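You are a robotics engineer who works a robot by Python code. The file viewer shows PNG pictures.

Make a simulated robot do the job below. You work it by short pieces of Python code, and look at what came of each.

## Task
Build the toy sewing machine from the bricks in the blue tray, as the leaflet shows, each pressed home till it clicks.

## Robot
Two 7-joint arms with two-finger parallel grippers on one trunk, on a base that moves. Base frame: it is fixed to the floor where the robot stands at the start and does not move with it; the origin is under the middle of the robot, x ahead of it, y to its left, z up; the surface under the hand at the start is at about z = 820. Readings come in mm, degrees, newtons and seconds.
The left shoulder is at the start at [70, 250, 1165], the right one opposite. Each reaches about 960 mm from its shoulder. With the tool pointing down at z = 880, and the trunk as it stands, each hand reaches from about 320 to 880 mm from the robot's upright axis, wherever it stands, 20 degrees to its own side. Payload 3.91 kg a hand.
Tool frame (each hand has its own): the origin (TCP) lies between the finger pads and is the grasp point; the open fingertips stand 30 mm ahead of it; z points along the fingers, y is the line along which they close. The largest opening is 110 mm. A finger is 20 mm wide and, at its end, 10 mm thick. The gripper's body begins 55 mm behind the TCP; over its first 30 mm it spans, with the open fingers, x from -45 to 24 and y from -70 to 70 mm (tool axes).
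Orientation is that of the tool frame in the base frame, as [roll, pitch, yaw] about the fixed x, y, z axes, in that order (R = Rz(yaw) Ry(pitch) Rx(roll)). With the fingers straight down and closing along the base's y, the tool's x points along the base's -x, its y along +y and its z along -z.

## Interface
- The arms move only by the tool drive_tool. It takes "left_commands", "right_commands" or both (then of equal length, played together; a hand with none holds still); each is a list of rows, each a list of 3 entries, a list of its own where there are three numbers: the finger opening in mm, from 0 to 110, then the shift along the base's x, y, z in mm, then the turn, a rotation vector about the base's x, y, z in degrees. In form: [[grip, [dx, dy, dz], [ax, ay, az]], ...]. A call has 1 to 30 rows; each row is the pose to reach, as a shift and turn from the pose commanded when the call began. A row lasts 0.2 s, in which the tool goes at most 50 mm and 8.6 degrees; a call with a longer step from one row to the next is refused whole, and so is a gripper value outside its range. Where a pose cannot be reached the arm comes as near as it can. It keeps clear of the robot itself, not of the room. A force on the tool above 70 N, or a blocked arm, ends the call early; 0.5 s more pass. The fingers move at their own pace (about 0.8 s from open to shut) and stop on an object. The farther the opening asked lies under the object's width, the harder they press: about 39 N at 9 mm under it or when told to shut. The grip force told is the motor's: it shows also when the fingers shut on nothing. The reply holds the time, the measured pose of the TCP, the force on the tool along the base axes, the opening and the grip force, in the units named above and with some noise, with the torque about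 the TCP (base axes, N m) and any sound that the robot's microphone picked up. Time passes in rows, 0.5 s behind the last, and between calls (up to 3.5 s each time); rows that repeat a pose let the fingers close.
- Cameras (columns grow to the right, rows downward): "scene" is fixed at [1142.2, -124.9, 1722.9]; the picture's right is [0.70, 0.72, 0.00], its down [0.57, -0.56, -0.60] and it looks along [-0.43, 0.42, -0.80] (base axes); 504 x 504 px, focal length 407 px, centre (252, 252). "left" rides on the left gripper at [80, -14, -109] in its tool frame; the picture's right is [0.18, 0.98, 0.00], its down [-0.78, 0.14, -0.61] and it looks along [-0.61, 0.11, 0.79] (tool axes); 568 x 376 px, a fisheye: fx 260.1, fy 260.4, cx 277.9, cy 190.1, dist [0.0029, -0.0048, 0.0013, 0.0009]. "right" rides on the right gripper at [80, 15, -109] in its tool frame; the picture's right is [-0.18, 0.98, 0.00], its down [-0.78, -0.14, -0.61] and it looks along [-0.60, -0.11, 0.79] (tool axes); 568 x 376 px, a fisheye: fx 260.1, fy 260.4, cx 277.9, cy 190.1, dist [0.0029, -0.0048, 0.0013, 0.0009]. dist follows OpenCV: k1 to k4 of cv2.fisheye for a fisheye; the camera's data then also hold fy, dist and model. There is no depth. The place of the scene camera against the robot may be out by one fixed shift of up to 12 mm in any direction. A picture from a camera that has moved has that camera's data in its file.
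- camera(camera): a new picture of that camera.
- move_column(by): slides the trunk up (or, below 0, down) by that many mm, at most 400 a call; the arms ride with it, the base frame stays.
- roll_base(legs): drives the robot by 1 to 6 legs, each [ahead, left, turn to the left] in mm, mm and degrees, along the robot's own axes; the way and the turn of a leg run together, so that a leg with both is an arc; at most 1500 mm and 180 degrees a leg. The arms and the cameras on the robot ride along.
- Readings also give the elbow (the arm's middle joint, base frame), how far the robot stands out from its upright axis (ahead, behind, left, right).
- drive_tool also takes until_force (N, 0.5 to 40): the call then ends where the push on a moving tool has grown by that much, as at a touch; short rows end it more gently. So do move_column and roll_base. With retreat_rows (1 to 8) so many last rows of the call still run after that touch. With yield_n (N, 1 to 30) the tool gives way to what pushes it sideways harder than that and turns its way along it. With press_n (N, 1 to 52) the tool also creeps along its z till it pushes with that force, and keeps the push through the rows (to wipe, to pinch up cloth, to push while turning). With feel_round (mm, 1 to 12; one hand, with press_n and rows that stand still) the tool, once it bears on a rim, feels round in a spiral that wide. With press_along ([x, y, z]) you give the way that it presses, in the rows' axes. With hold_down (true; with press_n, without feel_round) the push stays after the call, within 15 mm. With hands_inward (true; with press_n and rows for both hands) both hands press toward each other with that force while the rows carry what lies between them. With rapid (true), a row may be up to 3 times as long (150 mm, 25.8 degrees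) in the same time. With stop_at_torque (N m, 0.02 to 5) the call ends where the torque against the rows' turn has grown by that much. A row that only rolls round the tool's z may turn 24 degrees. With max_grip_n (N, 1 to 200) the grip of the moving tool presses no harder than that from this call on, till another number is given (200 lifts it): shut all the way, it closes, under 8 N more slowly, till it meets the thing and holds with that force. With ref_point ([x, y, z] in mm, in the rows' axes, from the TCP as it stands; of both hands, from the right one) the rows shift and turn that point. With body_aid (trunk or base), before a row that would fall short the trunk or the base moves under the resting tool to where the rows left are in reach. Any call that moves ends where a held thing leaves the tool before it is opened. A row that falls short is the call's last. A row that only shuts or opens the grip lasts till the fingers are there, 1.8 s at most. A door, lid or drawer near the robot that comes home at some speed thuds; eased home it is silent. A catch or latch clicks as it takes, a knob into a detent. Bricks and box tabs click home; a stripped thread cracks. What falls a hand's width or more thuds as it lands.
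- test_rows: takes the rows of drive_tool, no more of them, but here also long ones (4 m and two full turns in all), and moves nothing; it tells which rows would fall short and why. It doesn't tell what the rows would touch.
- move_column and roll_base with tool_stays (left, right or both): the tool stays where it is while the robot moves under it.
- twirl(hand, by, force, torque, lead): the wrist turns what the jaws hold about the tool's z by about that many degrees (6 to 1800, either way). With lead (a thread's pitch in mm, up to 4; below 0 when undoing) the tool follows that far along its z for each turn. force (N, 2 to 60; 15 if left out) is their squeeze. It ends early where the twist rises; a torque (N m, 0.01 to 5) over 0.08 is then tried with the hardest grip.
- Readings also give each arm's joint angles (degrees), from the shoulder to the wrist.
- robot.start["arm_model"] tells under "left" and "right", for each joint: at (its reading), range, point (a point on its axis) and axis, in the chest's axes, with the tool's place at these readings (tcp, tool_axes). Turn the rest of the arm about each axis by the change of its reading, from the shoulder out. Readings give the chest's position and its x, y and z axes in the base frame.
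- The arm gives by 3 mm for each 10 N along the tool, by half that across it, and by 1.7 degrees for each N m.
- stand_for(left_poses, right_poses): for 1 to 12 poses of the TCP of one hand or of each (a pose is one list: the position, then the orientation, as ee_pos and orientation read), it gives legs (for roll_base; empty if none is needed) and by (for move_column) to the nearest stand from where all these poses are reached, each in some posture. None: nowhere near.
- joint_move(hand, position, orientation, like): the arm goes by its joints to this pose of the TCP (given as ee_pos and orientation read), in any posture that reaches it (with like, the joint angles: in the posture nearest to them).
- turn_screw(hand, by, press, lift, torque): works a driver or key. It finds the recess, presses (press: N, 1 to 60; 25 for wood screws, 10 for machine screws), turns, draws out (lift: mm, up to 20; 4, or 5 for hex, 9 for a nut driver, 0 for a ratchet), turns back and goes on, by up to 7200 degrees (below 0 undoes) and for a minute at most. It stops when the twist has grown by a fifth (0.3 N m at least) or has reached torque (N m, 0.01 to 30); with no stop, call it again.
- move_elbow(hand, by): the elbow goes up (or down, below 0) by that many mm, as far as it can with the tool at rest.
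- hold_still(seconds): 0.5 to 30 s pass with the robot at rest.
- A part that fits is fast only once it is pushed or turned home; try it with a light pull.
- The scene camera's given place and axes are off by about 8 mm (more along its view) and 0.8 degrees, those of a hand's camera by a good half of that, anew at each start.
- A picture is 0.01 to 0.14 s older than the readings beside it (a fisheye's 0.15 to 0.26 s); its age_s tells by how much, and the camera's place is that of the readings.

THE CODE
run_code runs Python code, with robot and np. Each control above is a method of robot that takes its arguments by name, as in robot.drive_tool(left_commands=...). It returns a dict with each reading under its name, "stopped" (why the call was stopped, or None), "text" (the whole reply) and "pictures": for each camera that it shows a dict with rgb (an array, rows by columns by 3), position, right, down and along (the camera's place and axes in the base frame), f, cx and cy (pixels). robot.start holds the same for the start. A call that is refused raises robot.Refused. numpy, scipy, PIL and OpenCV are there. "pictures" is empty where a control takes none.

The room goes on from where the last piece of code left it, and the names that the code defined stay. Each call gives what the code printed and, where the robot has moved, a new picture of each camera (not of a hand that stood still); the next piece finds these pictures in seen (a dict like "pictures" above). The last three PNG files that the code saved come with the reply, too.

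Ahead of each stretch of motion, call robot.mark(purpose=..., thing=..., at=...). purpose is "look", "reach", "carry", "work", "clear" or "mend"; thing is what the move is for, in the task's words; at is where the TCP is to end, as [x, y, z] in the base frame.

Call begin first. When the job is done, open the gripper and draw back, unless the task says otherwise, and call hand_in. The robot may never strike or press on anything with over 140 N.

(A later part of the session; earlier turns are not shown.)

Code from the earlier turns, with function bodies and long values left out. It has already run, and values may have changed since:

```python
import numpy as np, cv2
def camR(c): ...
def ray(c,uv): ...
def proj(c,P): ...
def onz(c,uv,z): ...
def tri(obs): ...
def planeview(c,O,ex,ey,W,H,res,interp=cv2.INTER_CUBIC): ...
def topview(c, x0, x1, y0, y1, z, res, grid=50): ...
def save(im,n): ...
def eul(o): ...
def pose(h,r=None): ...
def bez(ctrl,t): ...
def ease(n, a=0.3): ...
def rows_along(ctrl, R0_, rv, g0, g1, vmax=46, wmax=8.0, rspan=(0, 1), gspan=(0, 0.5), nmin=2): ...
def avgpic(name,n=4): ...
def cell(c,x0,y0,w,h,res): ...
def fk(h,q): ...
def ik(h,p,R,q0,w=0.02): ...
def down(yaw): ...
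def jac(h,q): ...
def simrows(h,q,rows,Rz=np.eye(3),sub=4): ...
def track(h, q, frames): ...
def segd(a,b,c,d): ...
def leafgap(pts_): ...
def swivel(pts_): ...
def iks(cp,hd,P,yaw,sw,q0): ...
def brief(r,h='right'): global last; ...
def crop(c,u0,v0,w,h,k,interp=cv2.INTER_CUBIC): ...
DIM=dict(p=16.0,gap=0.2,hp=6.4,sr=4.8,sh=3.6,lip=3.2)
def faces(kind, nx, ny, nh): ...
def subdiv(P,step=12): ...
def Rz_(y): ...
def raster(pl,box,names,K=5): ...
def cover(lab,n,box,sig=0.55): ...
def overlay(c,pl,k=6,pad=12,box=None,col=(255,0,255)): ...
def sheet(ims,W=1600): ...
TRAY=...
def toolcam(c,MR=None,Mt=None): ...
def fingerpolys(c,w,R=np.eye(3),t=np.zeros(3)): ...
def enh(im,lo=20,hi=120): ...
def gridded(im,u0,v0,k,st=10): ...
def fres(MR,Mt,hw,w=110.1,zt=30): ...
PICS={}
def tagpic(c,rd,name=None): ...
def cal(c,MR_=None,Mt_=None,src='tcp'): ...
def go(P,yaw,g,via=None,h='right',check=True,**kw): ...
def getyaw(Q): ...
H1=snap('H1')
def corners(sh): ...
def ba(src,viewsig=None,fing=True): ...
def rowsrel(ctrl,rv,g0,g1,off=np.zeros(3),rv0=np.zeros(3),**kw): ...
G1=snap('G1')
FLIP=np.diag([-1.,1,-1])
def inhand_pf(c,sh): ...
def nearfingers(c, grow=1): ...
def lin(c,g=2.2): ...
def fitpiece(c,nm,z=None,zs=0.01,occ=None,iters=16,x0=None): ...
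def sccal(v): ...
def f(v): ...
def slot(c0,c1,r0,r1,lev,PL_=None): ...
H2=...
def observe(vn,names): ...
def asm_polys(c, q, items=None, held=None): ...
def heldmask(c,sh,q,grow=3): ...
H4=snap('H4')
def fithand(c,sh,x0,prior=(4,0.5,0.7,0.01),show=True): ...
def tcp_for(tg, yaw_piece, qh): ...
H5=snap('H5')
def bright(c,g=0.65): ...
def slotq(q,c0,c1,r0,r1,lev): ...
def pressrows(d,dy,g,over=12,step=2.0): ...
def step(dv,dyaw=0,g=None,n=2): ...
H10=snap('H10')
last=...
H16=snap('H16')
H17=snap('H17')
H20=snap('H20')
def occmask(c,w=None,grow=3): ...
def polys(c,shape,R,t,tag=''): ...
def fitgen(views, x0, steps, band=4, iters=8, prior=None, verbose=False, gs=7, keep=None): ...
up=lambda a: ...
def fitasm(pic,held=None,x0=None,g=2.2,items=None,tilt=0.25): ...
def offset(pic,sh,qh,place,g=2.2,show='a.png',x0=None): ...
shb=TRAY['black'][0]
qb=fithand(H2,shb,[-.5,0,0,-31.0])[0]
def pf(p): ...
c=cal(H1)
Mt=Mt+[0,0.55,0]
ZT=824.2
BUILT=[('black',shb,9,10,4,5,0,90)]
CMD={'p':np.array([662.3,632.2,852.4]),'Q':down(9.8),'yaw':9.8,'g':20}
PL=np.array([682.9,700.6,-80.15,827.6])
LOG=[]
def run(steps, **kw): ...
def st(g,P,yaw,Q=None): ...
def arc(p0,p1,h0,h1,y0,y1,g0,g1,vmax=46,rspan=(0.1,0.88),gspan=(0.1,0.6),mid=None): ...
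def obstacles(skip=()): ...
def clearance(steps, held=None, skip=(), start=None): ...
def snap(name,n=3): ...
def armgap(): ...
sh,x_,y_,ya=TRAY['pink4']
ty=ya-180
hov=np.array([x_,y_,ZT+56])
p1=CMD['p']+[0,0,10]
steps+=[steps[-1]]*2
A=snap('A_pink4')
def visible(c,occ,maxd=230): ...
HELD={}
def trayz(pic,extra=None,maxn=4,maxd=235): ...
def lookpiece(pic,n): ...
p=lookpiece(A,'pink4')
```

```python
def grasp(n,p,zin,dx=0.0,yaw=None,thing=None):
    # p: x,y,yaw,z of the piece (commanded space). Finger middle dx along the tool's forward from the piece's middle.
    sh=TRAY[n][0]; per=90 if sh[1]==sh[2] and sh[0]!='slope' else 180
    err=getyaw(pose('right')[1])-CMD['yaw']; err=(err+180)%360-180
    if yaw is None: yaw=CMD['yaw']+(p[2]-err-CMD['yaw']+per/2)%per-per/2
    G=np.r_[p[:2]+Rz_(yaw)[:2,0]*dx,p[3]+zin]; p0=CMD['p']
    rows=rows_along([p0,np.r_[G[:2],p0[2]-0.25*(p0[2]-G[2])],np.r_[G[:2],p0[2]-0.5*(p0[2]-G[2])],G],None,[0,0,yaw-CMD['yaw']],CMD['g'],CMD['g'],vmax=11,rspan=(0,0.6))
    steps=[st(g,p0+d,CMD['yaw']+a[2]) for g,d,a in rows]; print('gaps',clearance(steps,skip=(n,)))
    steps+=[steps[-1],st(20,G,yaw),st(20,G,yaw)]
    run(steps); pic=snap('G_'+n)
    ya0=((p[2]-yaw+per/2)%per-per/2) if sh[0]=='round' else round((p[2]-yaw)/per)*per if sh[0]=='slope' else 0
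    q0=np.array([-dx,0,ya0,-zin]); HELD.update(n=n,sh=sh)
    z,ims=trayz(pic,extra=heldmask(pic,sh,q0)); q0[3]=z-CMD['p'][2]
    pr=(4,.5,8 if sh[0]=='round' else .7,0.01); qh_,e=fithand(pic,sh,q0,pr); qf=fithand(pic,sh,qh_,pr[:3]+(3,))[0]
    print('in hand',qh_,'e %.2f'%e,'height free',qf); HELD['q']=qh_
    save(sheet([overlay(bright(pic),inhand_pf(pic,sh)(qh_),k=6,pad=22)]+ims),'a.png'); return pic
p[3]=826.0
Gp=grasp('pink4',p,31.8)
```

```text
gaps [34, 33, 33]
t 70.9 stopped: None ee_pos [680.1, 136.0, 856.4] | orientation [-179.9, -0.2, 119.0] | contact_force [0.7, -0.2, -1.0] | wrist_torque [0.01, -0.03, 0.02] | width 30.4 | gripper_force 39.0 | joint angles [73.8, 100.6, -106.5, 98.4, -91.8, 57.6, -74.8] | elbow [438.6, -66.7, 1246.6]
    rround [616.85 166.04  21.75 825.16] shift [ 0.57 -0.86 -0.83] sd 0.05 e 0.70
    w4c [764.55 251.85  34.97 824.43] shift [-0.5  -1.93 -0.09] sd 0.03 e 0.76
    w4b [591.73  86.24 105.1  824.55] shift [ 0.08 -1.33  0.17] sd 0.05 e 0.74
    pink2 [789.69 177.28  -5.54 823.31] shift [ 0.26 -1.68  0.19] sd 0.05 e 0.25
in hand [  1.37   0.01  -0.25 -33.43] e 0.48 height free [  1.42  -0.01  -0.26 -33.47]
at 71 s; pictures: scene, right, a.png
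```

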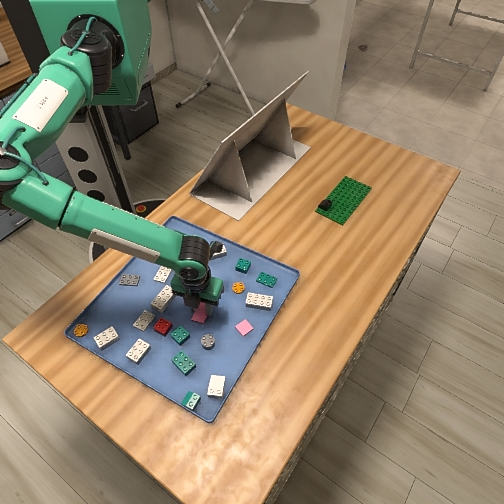

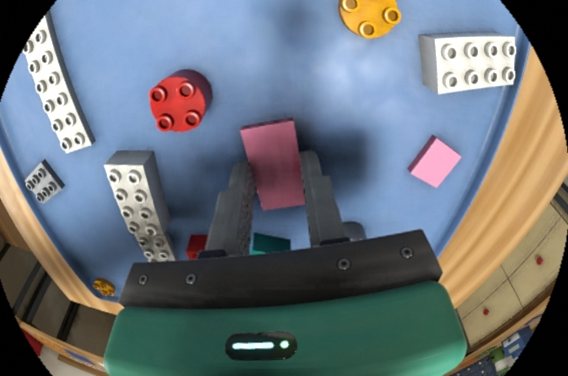

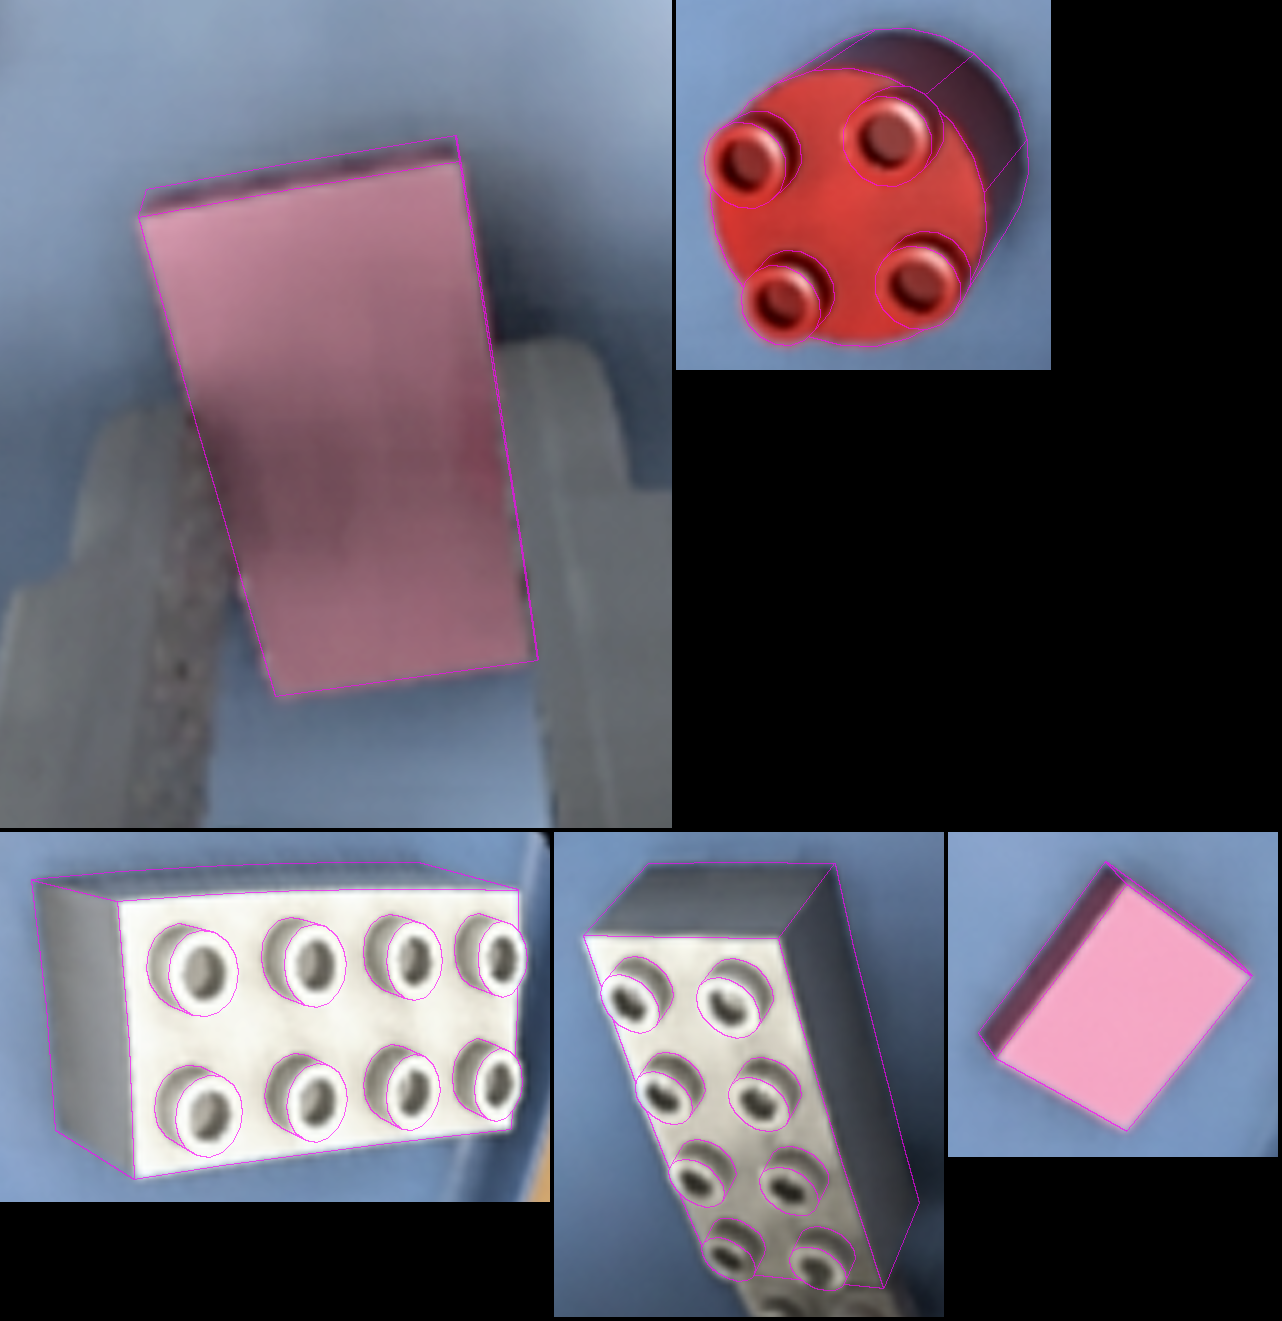

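```python
def carry(place,hover=8.0,h0=70,h1=60,tool_yaw=None,mid=None,settle=2,thing=''):
    c0,c1,r0,r1,lev,ya=place; qh_=HELD['q']; tg=slot(c0,c1,r0,r1,lev)
    ty=PL[2]+ya-qh_[2] if tool_yaw is None else tool_yaw
    P=tg-Rz_(ty)@np.array([qh_[0],qh_[1],qh_[3]]); HELD['place']=place; HELD['P']=P
    steps=arc(CMD['p'],P+[0,0,hover+1.5],h0,h1,CMD['yaw'],ty,20,20,mid=mid)
    steps+=[st(20,P+[0,0,hover+0.5],ty)]+[st(20,P+[0,0,hover],ty)]*settle
    print(len(steps),'gaps',clearance(steps,held=(HELD['sh'],qh_),skip=(HELD['n'],)))
    robot.mark(purpose='carry',thing=thing,at=[float(v) for v in P])
    return steps
def measure(show='a.png',refit=True):
    global PL
    pic=snap('P_'+HELD['n']); sh=HELD['sh']
    if refit:
        qh_,e=fithand(pic,sh,HELD['q'],(2,.3,3 if sh[0]=='round' else .4,0.01)); print('in hand',qh_,'e %.2f'%e); HELD['q2']=qh_
    q,d,dy=offset(pic,sh,HELD.get('q2',HELD['q']) if refit else HELD['q'],HELD['place'],show=show); PL=q[:4].copy()
    return d,dy
steps=carry((2,5,4,5,0,0),thing='long pink tile')
run(steps); armgap()
d,dy=measure()
for i in range(3):
    last=robot.hold_still(seconds=0.5); d,dy=measure(show=None)
```

```text
23 gaps [24, 22, 21, 22, 29, 25, 26, 30, 32, 52, 91, 68, 34, 26, 22, 17, 17, 32, 44, 47, 47, 47, 47]
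t 76.5 stopped: None ee_pos [645.2, 727.2, 867.8] | orientation [179.8, 0.1, 100.4] | contact_force [0.0, 0.7, -0.1] | wrist_torque [0.01, 0.0, -0.03] | width 30.4 | gripper_force 39.7 | joint angles [77.6, 29.0, -95.9, 61.4, -94.3, 74.1, -20.4] | elbow [559.9, 379.6, 1163.3]
   elbow swivel 5, arm axis to leaflet top 103
in hand [  1.89   0.15  -0.15 -33.44] e 0.25
plate [682.04 698.83 -80.14 829.2    0.04  -0.04] e 0.38 | to go [-1.22 -1.26 -6.44] (fwd 1.02 left -1.43) turn -0.38
in hand [  1.9    0.13  -0.19 -33.44] e 0.25
plate [681.1  699.77 -80.14 829.17   0.03  -0.06] e 0.37 | to go [-2.15 -0.29 -6.48] (fwd -0.10 left -2.17) turn -0.35
in hand [  1.91   0.12  -0.18 -33.44] e 0.25
plate [681.06 699.85 -80.14 829.26   0.07   0.  ] e 0.37 | to go [-2.18 -0.21 -6.38] (fwd -0.19 left -2.18) turn -0.36
in hand [  1.91   0.14  -0.2  -33.44] e 0.24
plate [681.08 699.83 -80.14 829.26   0.05  -0.02] e 0.35 | to go [-2.18 -0.24 -6.37] (fwd -0.16 left -2.19) turn -0.33
at 78 s; pictures: scene, right, a.png
```

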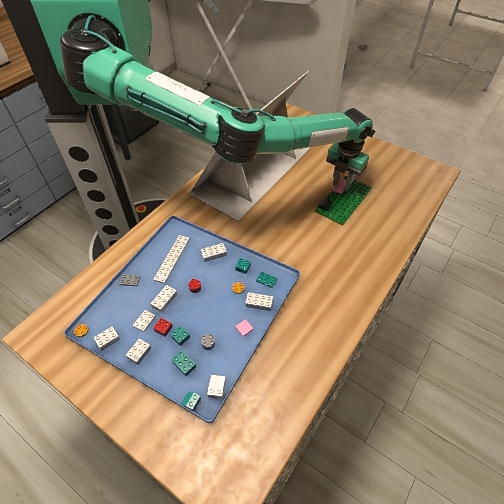

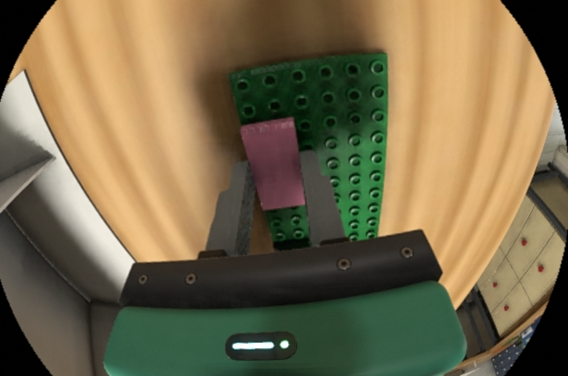

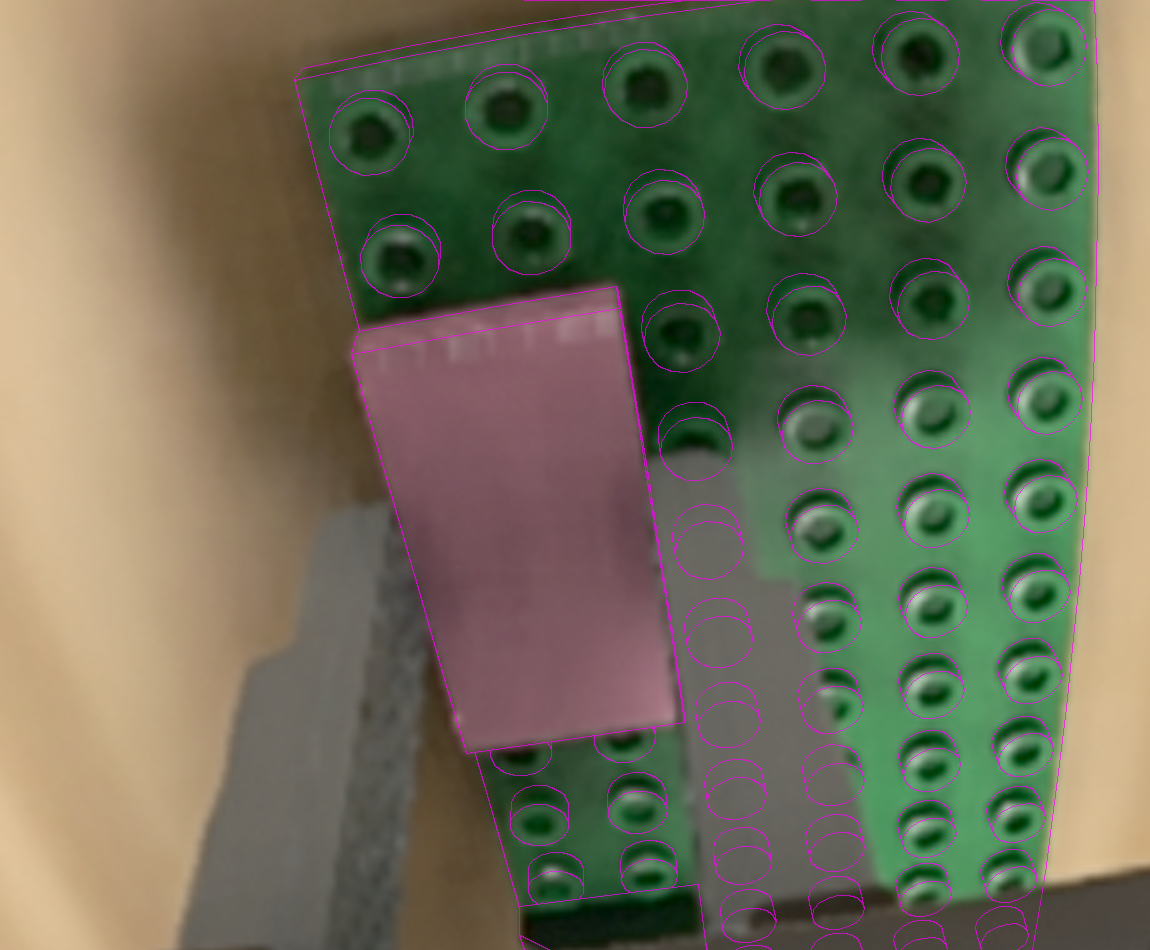

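```python
pic=PICS['P_pink4']; sh=HELD['sh']
for pc in(Gp,pic):
    print(fithand(pc,sh,HELD['q2'],(2,.3,.4,3)))
    q6,sd,e=fitgen([(lin(pc),inhand_pf(pc,sh),occmask(pc,grow=0))],np.r_[HELD['q2'],0,0],[.4,.4,1,.4,1,1],prior=[2,.3,.4,3,.01,2],iters=20,band=3); print(q6,sd,e)
save(np.hstack([crop(bright(Gp),230,108,90,110,8),crop(bright(pic),230,108,90,110,8)]),'a.png')
```

```text
(array([  1.42,  -0.01,  -0.23, -33.48]), np.float64(0.4812455910950015))
[  1.67  -0.08  -0.17 -33.85   0.    -0.3 ] [0.08 0.04 0.07 0.13 0.01 0.09] 0.4789632730401012
(array([  2.36,  -0.08,  -0.21, -34.32]), np.float64(0.23824999711395453))
[  1.98   0.07  -0.34 -33.66   0.     0.52] [0.06 0.03 0.04 0.1  0.01 0.09] 0.2394804177629414
at 78 s; pictures: a.png
```

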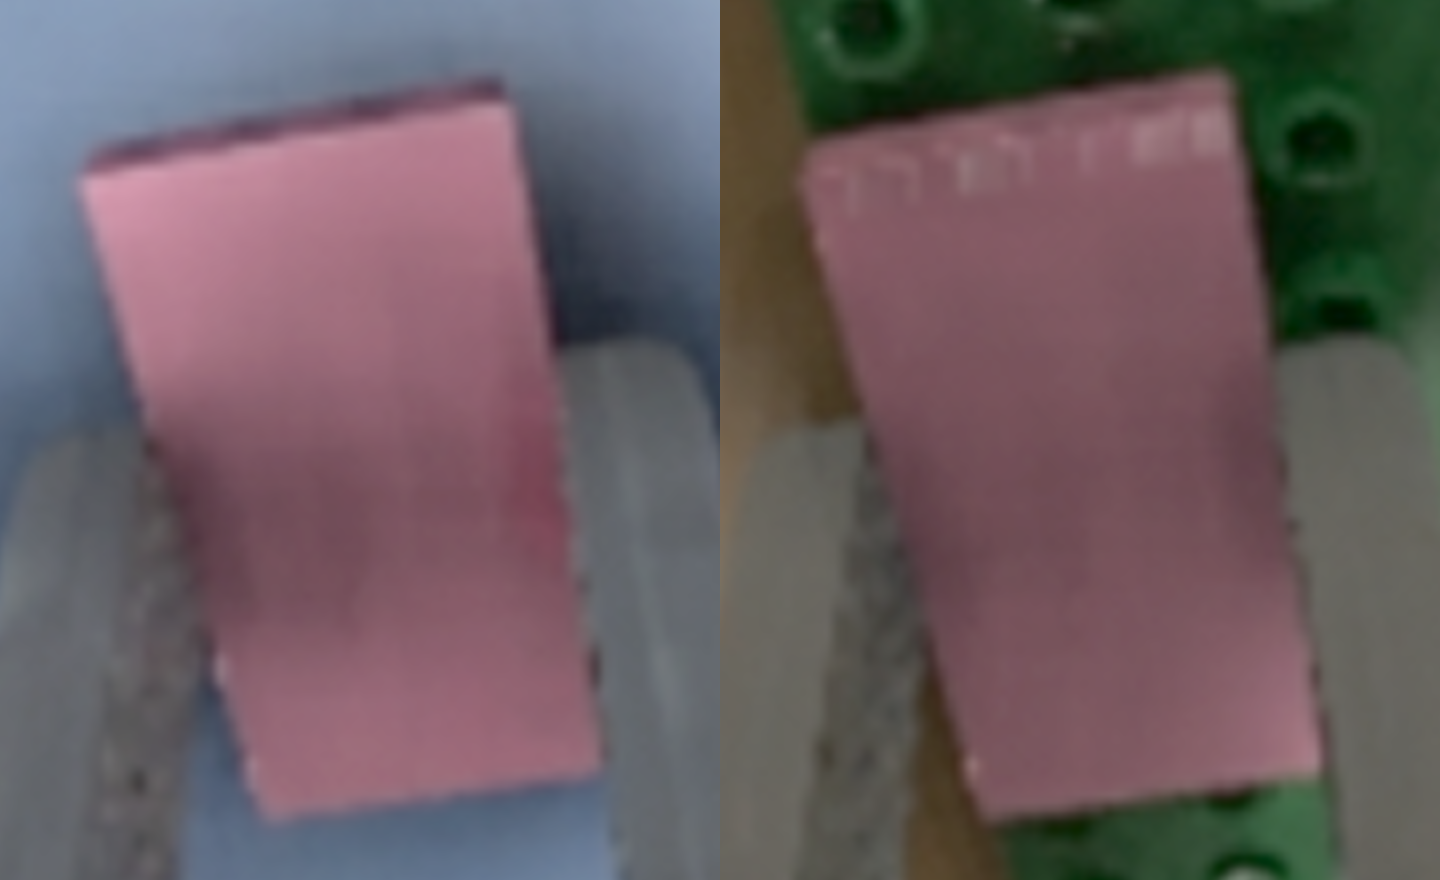

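```python
def nudge(d,dy,dz=0.0,n=3):
    P=CMD['p']+[d[0],d[1],dz]; y=CMD['yaw']+dy
    steps=[st(CMD['g'],(CMD['p']+P)/2,(CMD['yaw']+y)/2)]+[st(CMD['g'],P,y)]*n
    return run(steps)
def press(d,dy,over,thing,hold=2):
    # from the hover: last sideways shift, slowly onto the studs, then on by 'over' mm of the arm's give
    p0=CMD['p'].copy(); y=CMD['yaw']+dy; gap=-d[2]; home=p0+d; HELD['home']=home; zs=[]
    z=gap
    while z>-over:
        z-=0.5 if not zs else (1.1 if z>2.5 else 2.6); zs.append(max(z,-over))
    steps=[st(CMD['g'],home+[0,0,z],y) for z in zs]; steps+=[steps[-1]]*hold
    robot.mark(purpose='work',thing=thing,at=[float(v) for v in home])
    return run(steps)
HELD['q']=np.array([1.7,0.05,-0.2,-33.5])
d,dy=measure(show=None,refit=False)
nudge(d,dy,-0.6); d,dy=measure(show=None,refit=False)
if np.hypot(*d[:2])<0.6 and abs(dy)<0.6:
    press(d,dy,12,'long pink tile'); d,dy=measure()
```

```text
plate [681.07 699.84 -80.14 829.28   0.04  -0.01] e 0.37 | to go [-2.07 -0.42 -6.29] (fwd 0.04 left -2.11) turn -0.34
t 78.9 stopped: None ee_pos [643.5, 727.2, 868.0] | orientation [179.9, 0.0, 99.9] | contact_force [-0.2, -1.2, -0.1] | wrist_torque [0.02, 0.0, 0.04] | width 30.4 | gripper_force 39.0 | joint angles [77.6, 29.0, -95.9, 61.7, -94.3, 74.2, -19.6] | elbow [559.9, 379.6, 1163.3]
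plate [680.4  699.51 -80.13 828.17  -0.01   0.01] e 0.38 | to go [-0.59 -0.38 -6.75] (fwd 0.27 left -0.64) turn 0.17
at 79 s; pictures: scene
```

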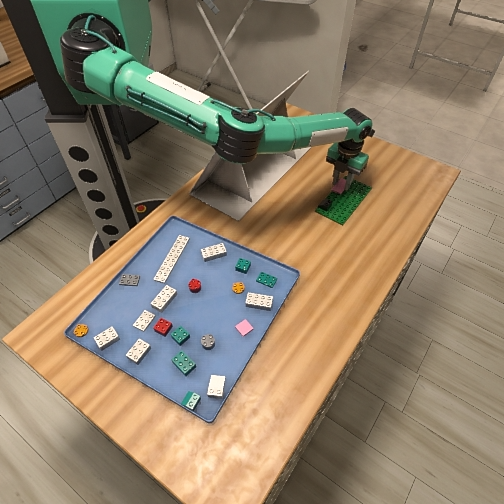

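```python
last=robot.hold_still(seconds=0.5); d,dy=measure(show=None,refit=False)
if np.hypot(*d[:2])<0.9 and abs(dy)<0.6:
    press(d,dy,12,'long pink tile'); d,dy=measure()
```

```text
plate [680.41 699.37 -80.15 828.22  -0.04   0.03] e 0.39 | to go [-0.57 -0.51 -6.67] (fwd 0.40 left -0.65) turn 0.15
t 82.1 stopped: None ee_pos [642.8, 727.1, 859.8] | orientation [179.4, -0.1, 99.8] | contact_force [-1.7, -5.2, 22.4] | wrist_torque [-0.06, -0.08, -0.02] | width 30.4 | gripper_force 39.0 | joint angles [76.8, 28.4, -96.0, 60.5, -94.7, 73.4, -20.0] | elbow [559.4, 385.5, 1154.7]
   >> heard: click
in hand [  1.84   0.03  -0.14 -33.5 ] e 0.27
plate [680.95 694.89 -80.39 817.54  -0.03  -0.09] e 0.57 | to go [ 0.37 -4.28  1.24] (fwd 4.28 left -0.36) turn -0.05
at 82 s; pictures: scene, right, a.png
```

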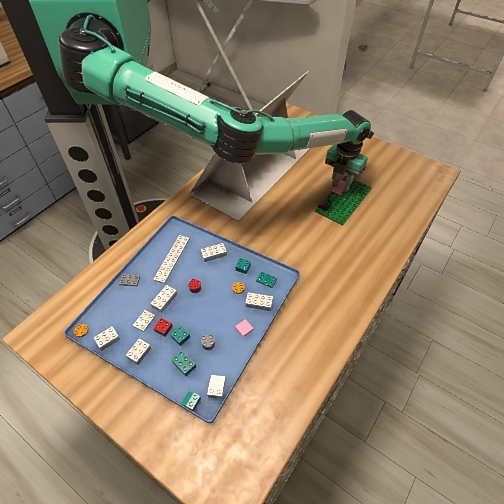

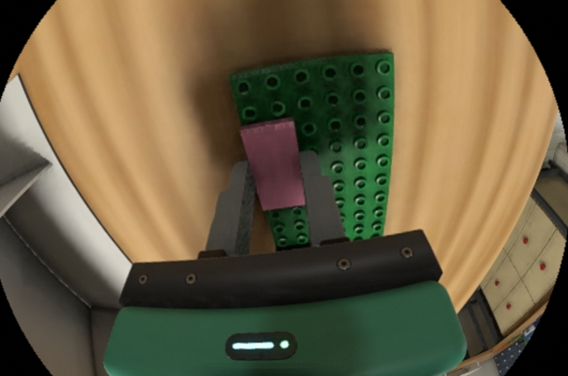

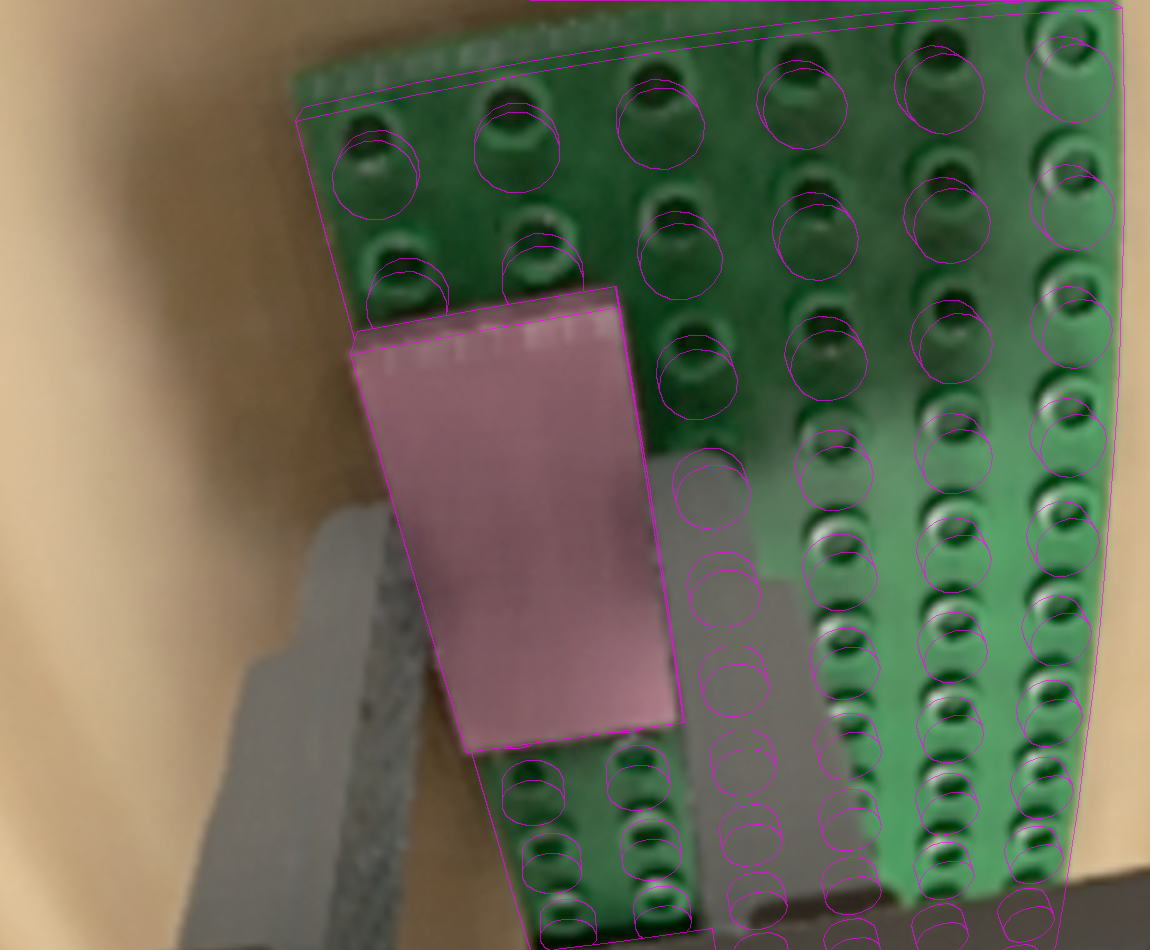

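```python
PL=np.array([680.41,699.37,-80.15,828.22])
def seated(pic=None,show='a.png'):
    pic=pic or snap('S_'+HELD['n']); pic['tp']=HELD['home'].copy(); sh=HELD['sh']
    qh_,e=fithand(pic,sh,HELD.get('q2',HELD['q']),(2,.3,3 if sh[0]=='round' else .4,0.01)); print('in hand',qh_)
    q,d,dy=offset(pic,sh,qh_,HELD['place'],show=show); return q,d,dy
q,d,dy=seated(PICS['P_pink4'])
```

```text
in hand [  1.84   0.04  -0.17 -33.5 ]
plate [680.42 699.84 -80.33 828.74   0.03   0.04] e 0.39 | to go [-0.19  0.63  0.49] (fwd -0.65 left -0.08) turn 0.05
at 82 s; pictures: a.png
```

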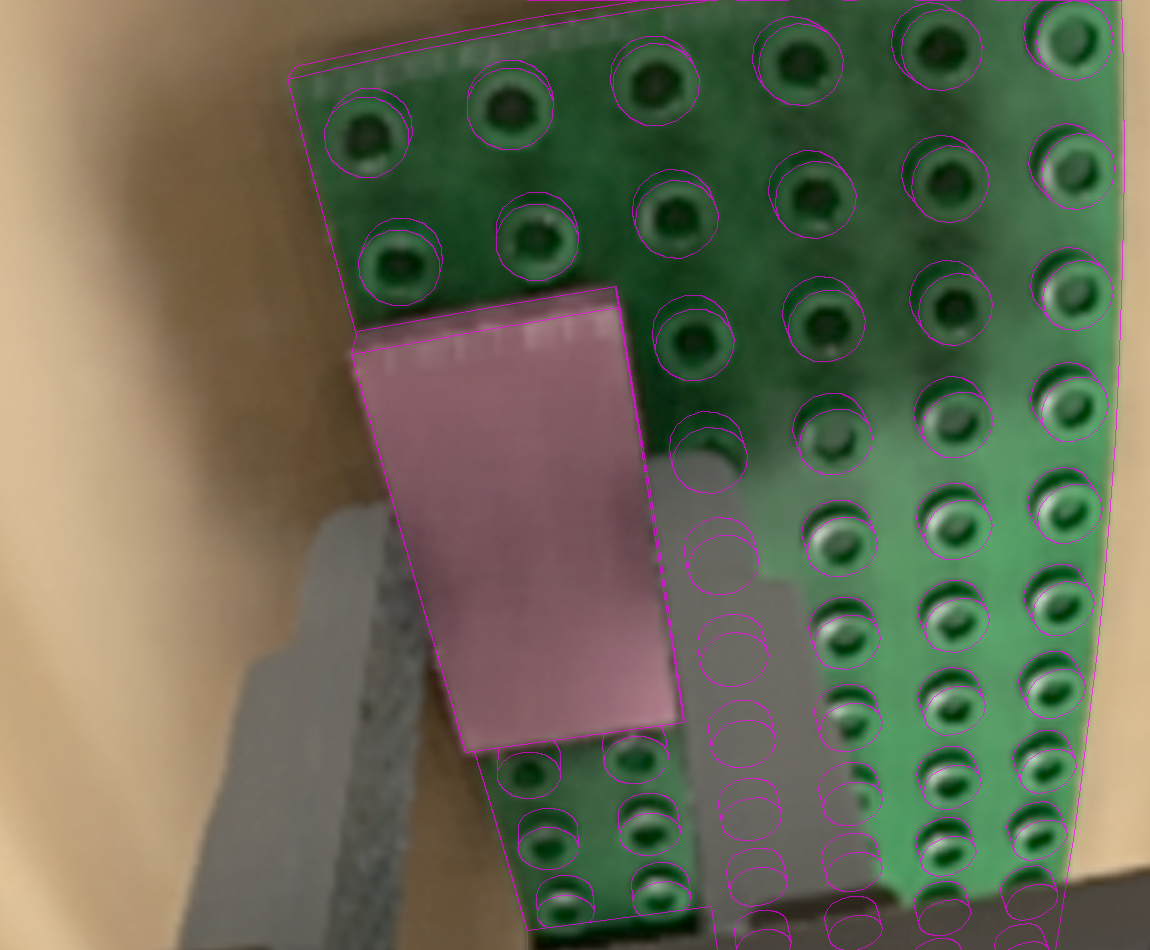

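```python
PL=np.array([680.42,699.6,-80.3,828.4]); ZT=824.4; FB=0.35
for n in TRAY:
    if n!='base': sh,x,y,ya=TRAY[n]; TRAY[n]=(sh,x+0.1,y-1.4,ya)
def done():
    BUILT.append((HELD['n'],HELD['sh'])+tuple(HELD['place'])); print('built:',[b[0] for b in BUILT])
def trayz(pic,extra=None,maxn=4,maxd=235,update=False):
    c=cal(pic); occ=occmask(c,grow=1)
    if extra is not None: occ=occ|extra
    zs=[];ws=[];ims=[];fits={}
    for n in visible(c,occ,maxd)[:maxn]:
        sh,x,y,ya=TRAY[n]; pf=lambda p:polys(c,sh,Rz_(p[2]),np.array([p[0],p[1],p[3]]))
        p,sd,e=fitgen([(lin(c),pf,occ)],[x,y,ya,ZT],[.5,.5,1,.5],prior=[9,9,20,3],iters=20)
        print('   ',n,p,'shift',p[:3]-[x,y,ya],'sd %.2f e %.2f'%(sd[3],e)); zs.append(p[3]); ws.append(1/(sd[3]**2+0.15**2)); ims.append(overlay(c,pf(p),k=4,pad=5)); fits[n]=p
    z=np.average(zs,weights=ws) if zs else ZT
    if update:
        for n,p in fits.items():
            sh,x,y,ya=TRAY[n]; top=np.array([p[0],p[1],p[3]+sh[3]*6.4]); v=top-c['position']; top=c['position']+v*(z+sh[3]*6.4-c['position'][2])/v[2]
            if np.hypot(top[0]-x,top[1]-y)<5: TRAY[n]=(sh,(x+2*top[0])/3,(y+2*top[1])/3,p[2])
    return z,ims
def inhand(n,q0):
    sh=TRAY[n][0]; pic=snap('G_'+n); q0=np.array(q0,float); HELD.clear(); HELD.update(n=n,sh=sh)
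    z,ims=trayz(pic,extra=heldmask(pic,sh,q0),update=True); q0[3]=z-CMD['p'][2]
    pr=(4,.5,8 if sh[0]=='round' else .7,0.01); qh_,e=fithand(pic,sh,q0,pr); qf=fithand(pic,sh,qh_,pr[:3]+(3,))[0]
    print('floor %.2f in hand'%z,qh_,'e %.2f'%e,'height free',qf); HELD['q']=qh_
    save(sheet([overlay(bright(pic),inhand_pf(pic,sh)(qh_),k=5,pad=22)]+ims),'a.png'); return pic
def leave(thing,g=37.5):
    home=HELD['home']; p0=CMD['p']; y=CMD['yaw']; p1=home+[0,0,-0.5]
    robot.mark(purpose='clear',thing=thing,at=[float(v) for v in home+[0,0,30]])
    run([st(20,(p0+p1)/2,y),st(20,p1,y),st(g,p1,y)]); done(); HELD.clear()
def fetch(n,ty,zin,thing,g=46,dx=0.0,h0=85,h1=85,mid=None,go=True):
    sh,x,y,ya=TRAY[n]; G=np.array([x,y,ZT+zin])+Rz_(ty)[:,0]*dx
    steps=arc(CMD['p'],G+[0,0,2.5],h0,h1,CMD['yaw'],ty,CMD['g'],g,mid=mid,rspan=(0.12,0.8),gspan=(0.2,0.6))+[st(g,G+[0,0,0.7],ty),st(g,G,ty)]
    print(len(steps),'gaps',clearance(steps,skip=(n,)))
    steps+=[st(20,G,ty)]*3
    if not go: return steps
    robot.mark(purpose='reach',thing=thing,at=[float(v) for v in G])
    run(steps); armgap()
    per=90 if sh[0]=='round' else 180; y0=(ya-ty+per/2)%per-per/2 if sh[0]=='round' else (round((ya-ty)/180)*180 if sh[0]=='slope' else 0)
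    return inhand(n,[-dx,0,y0,-zin])
leave('long pink tile')
_=fetch('w4a',TRAY['w4a'][3]-180,37.5,'white 2x4 brick')
```

```text
t 83.0 stopped: None ee_pos [642.1, 729.0, 860.8] | orientation [179.8, 0.3, 100.1] | contact_force [-0.1, -1.0, -0.6] | wrist_torque [-0.02, -0.02, 0.04] | width 37.6 | gripper_force 0.0 | joint angles [77.1, 28.8, -96.0, 61.4, -94.6, 74.0, -19.7] | elbow [561.0, 379.9, 1158.6]
built: ['black', 'pink4']
19 gaps [2, 5, 19, 34, 33, 37, 44, 70, 99, 99, 82, 54, 42, 40, 42, 43, 42, 41, 41]
t 88.4 stopped: None ee_pos [566.1, 271.3, 861.1] | orientation [-179.9, 0.3, 66.2] | contact_force [-0.2, 0.3, 0.4] | wrist_torque [0.03, -0.05, 0.03] | width 30.5 | gripper_force 38.9 | joint angles [69.8, 94.1, -102.7, 120.5, -106.7, 61.6, 10.5] | elbow [473.8, -37.5, 1234.7]
   elbow swivel 21, arm axis to leaflet top 161
    t2a [653.06 299.17  24.19 826.04] shift [-2.2   0.9  -0.02] sd 0.06 e 0.67
    gold1 [692.74 244.64  56.14 825.43] shift [-3.23 -0.35  0.02] sd 0.07 e 0.79
floor 825.75 in hand [ -0.1   -0.11  -0.39 -36.15] e 0.78 height free [ -0.27  -0.08  -0.42 -35.91]
at 88 s; pictures: scene, right, a.png
```

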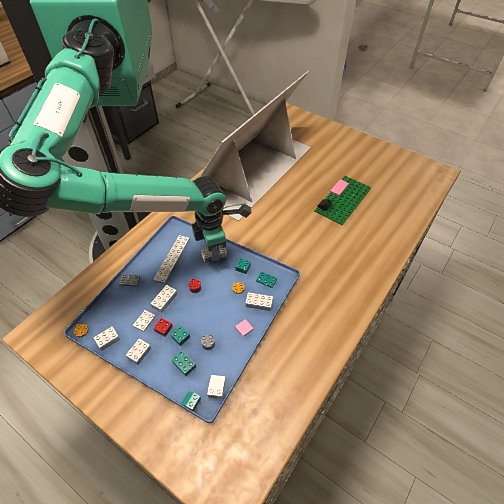

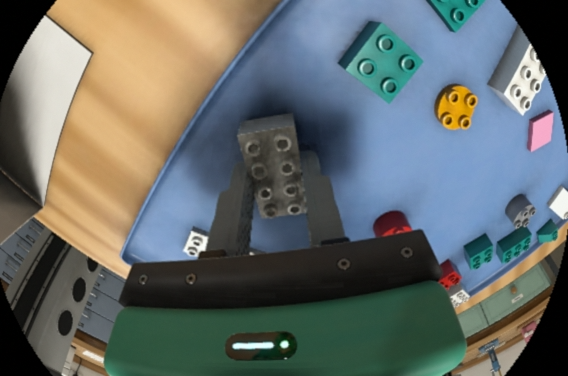

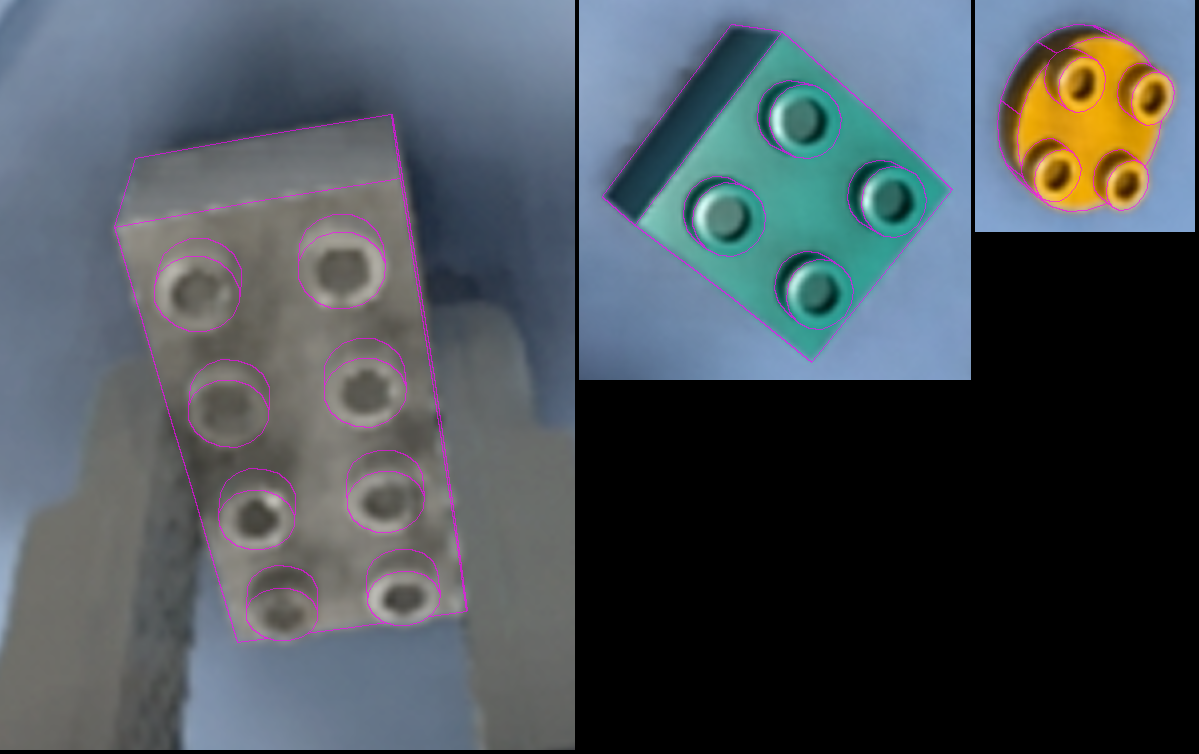

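```python
def predict(steps):
    cp=np.array(last['chest position']); hd=last['robot x, y, heading'][2]
    o=track('right',last['right_joint angles'],[(cp,hd,s_[1],s_[2].as_matrix()) for s_ in steps])
    print('   predicted: least gap %.0f, end joints'%min(leafgap(p_) for _,p_ in o),np.round(o[-1][0]),'swivel %.0f'%swivel(o[-1][1]),'elbow',np.round(o[-1][1][3]))
    return min(leafgap(p_) for _,p_ in o)
def measure(show='a.png',refit=True):
    global PL
    pic=snap('P_'+HELD['n']); sh=HELD['sh']
    if refit:
        qh_,e=fithand(pic,sh,HELD['q'],(2,.3,3 if sh[0]=='round' else .4,0.01)); print('in hand',qh_,'e %.2f'%e); HELD['q2']=qh_
    q,d,dy=offset(pic,sh,HELD.get('q2',HELD['q']),HELD['place'],show=show); PL=q[:4].copy(); HELD['e']=q
    return d+Rz_(CMD['yaw'])[:,0]*FB,dy
steps=carry((1,4,1,2,0,0),hover=8.5,settle=5,mid=[690,420,935],thing='white 2x4 brick')
if predict(steps)>75:
    run(steps); armgap(); d,dy=measure()
```

```text
23 gaps [39, 38, 32, 32, 37, 42, 67, 99, 68, 39, 34, 30, 26, 29, 26, 16, 11, 10, 10, 10, 10, 10, 10]
   predicted: least gap 78, end joints [ 77.  21. -92.  44. -93.  77. -31.] swivel 2 elbow [ 540.  421. 1149.]
t 93.7 stopped: None ee_pos [688.4, 749.3, 872.2] | orientation [179.8, 0.0, 100.4] | contact_force [-0.4, 0.2, 0.0] | wrist_torque [-0.01, -0.04, 0.0] | width 30.5 | gripper_force 38.8 | joint angles [78.0, 23.0, -94.5, 46.0, -91.9, 75.5, -30.3] | elbow [548.6, 413.8, 1156.3]
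   elbow swivel 4, arm axis to leaflet top 85
in hand [  0.29  -0.1   -0.36 -36.15] e 0.68
plate [679.64 698.5  -80.22 828.73  -0.17   0.16] e 0.51 | to go [-1.06 -0.72 -8.09] (fwd 0.52 left -1.18) turn -0.26
at 94 s; pictures: scene, right, a.png
```

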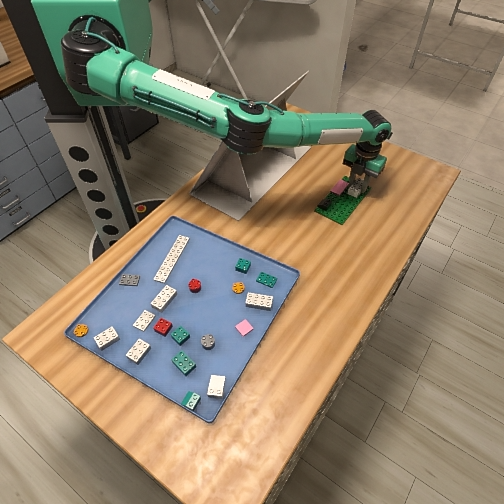

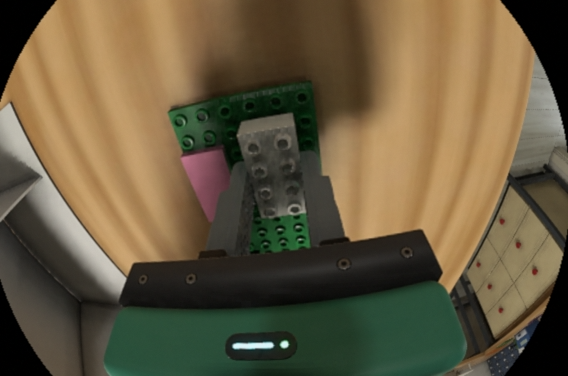

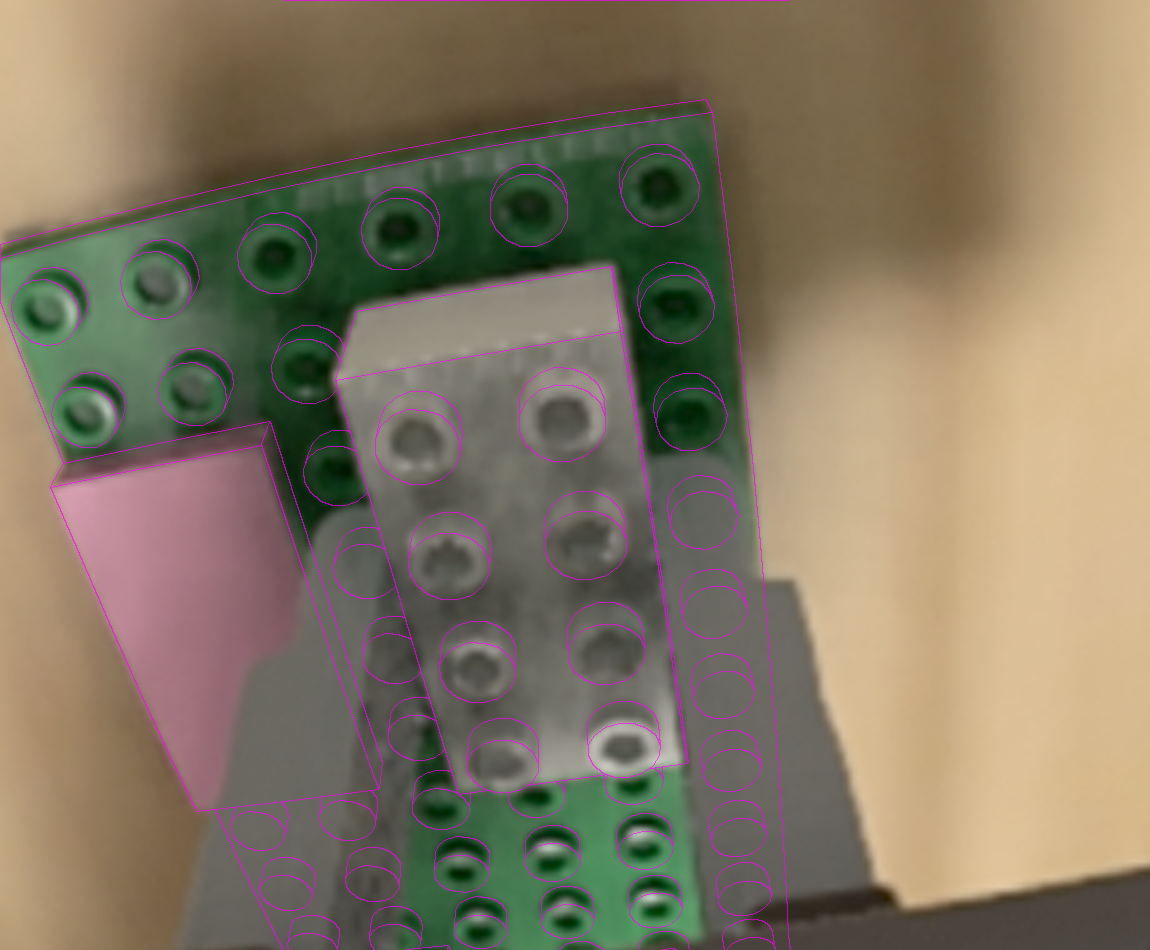

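```python
def clicked(r): return 'click' in r['text']
def put(d,dy,thing,over=12,tol=0.75,low=5.8):
    for i in range(3):
        if np.hypot(*d[:2])<(0.45 if i==0 else tol) and abs(dy)<0.6: break
        nudge(d,dy,min(0,d[2]+low),n=4); d,dy=measure(show=None,refit=False)
    else: print('not in line yet'); return False
    r=press(d,dy,over,thing); ok=clicked(r); q,d,dy=seated(); HELD['qs']=q; print('CLICK' if ok else 'NO CLICK'); return ok
put(d,dy,'white 2x4 brick')
```

```text
t 94.8 stopped: None ee_pos [688.0, 748.1, 869.6] | orientation [179.8, 0.2, 99.8] | contact_force [-0.2, -0.2, -0.4] | wrist_torque [-0.01, 0.01, 0.01] | width 30.5 | gripper_force 38.9 | joint angles [77.9, 23.1, -94.5, 46.4, -92.0, 75.4, -29.5] | elbow [545.4, 414.7, 1156.1]
plate [678.92 699.26 -80.3  828.58  -0.09   0.04] e 0.51 | to go [-0.72  1.21 -6.02] (fwd -1.32 left -0.50) turn 0.25
t 95.9 stopped: None ee_pos [686.0, 747.9, 869.8] | orientation [179.8, 0.2, 100.4] | contact_force [0.0, -0.2, 0.1] | wrist_torque [0.02, -0.02, 0.03] | width 30.5 | gripper_force 39.0 | joint angles [77.9, 23.0, -94.6, 46.3, -92.0, 75.5, -30.0] | elbow [544.2, 413.9, 1154.8]
plate [679.   699.53 -80.16 828.26  -0.07   0.14] e 0.50 | to go [-0.11  0.63 -6.03] (fwd -0.64 left 0.01) turn -0.20
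t 98.4 stopped: None ee_pos [686.6, 749.9, 863.4] | orientation [179.9, 0.1, 100.3] | contact_force [-1.3, -3.8, 22.1] | wrist_torque [-0.11, 0.15, 0.06] | width 30.5 | gripper_force 39.3 | joint angles [77.1, 21.8, -94.4, 43.7, -91.9, 75.0, -31.3] | elbow [540.2, 420.9, 1147.0]
   >> heard: click
in hand [  0.55  -0.16  -0.39 -36.15]
plate [679.1  700.1  -80.09 828.97  -0.17   0.09] e 0.47 | to go [0.06 1.14 0.64] (fwd -1.11 left 0.26) turn 0.01
CLICK
at 98 s; pictures: scene, right, a.png
```

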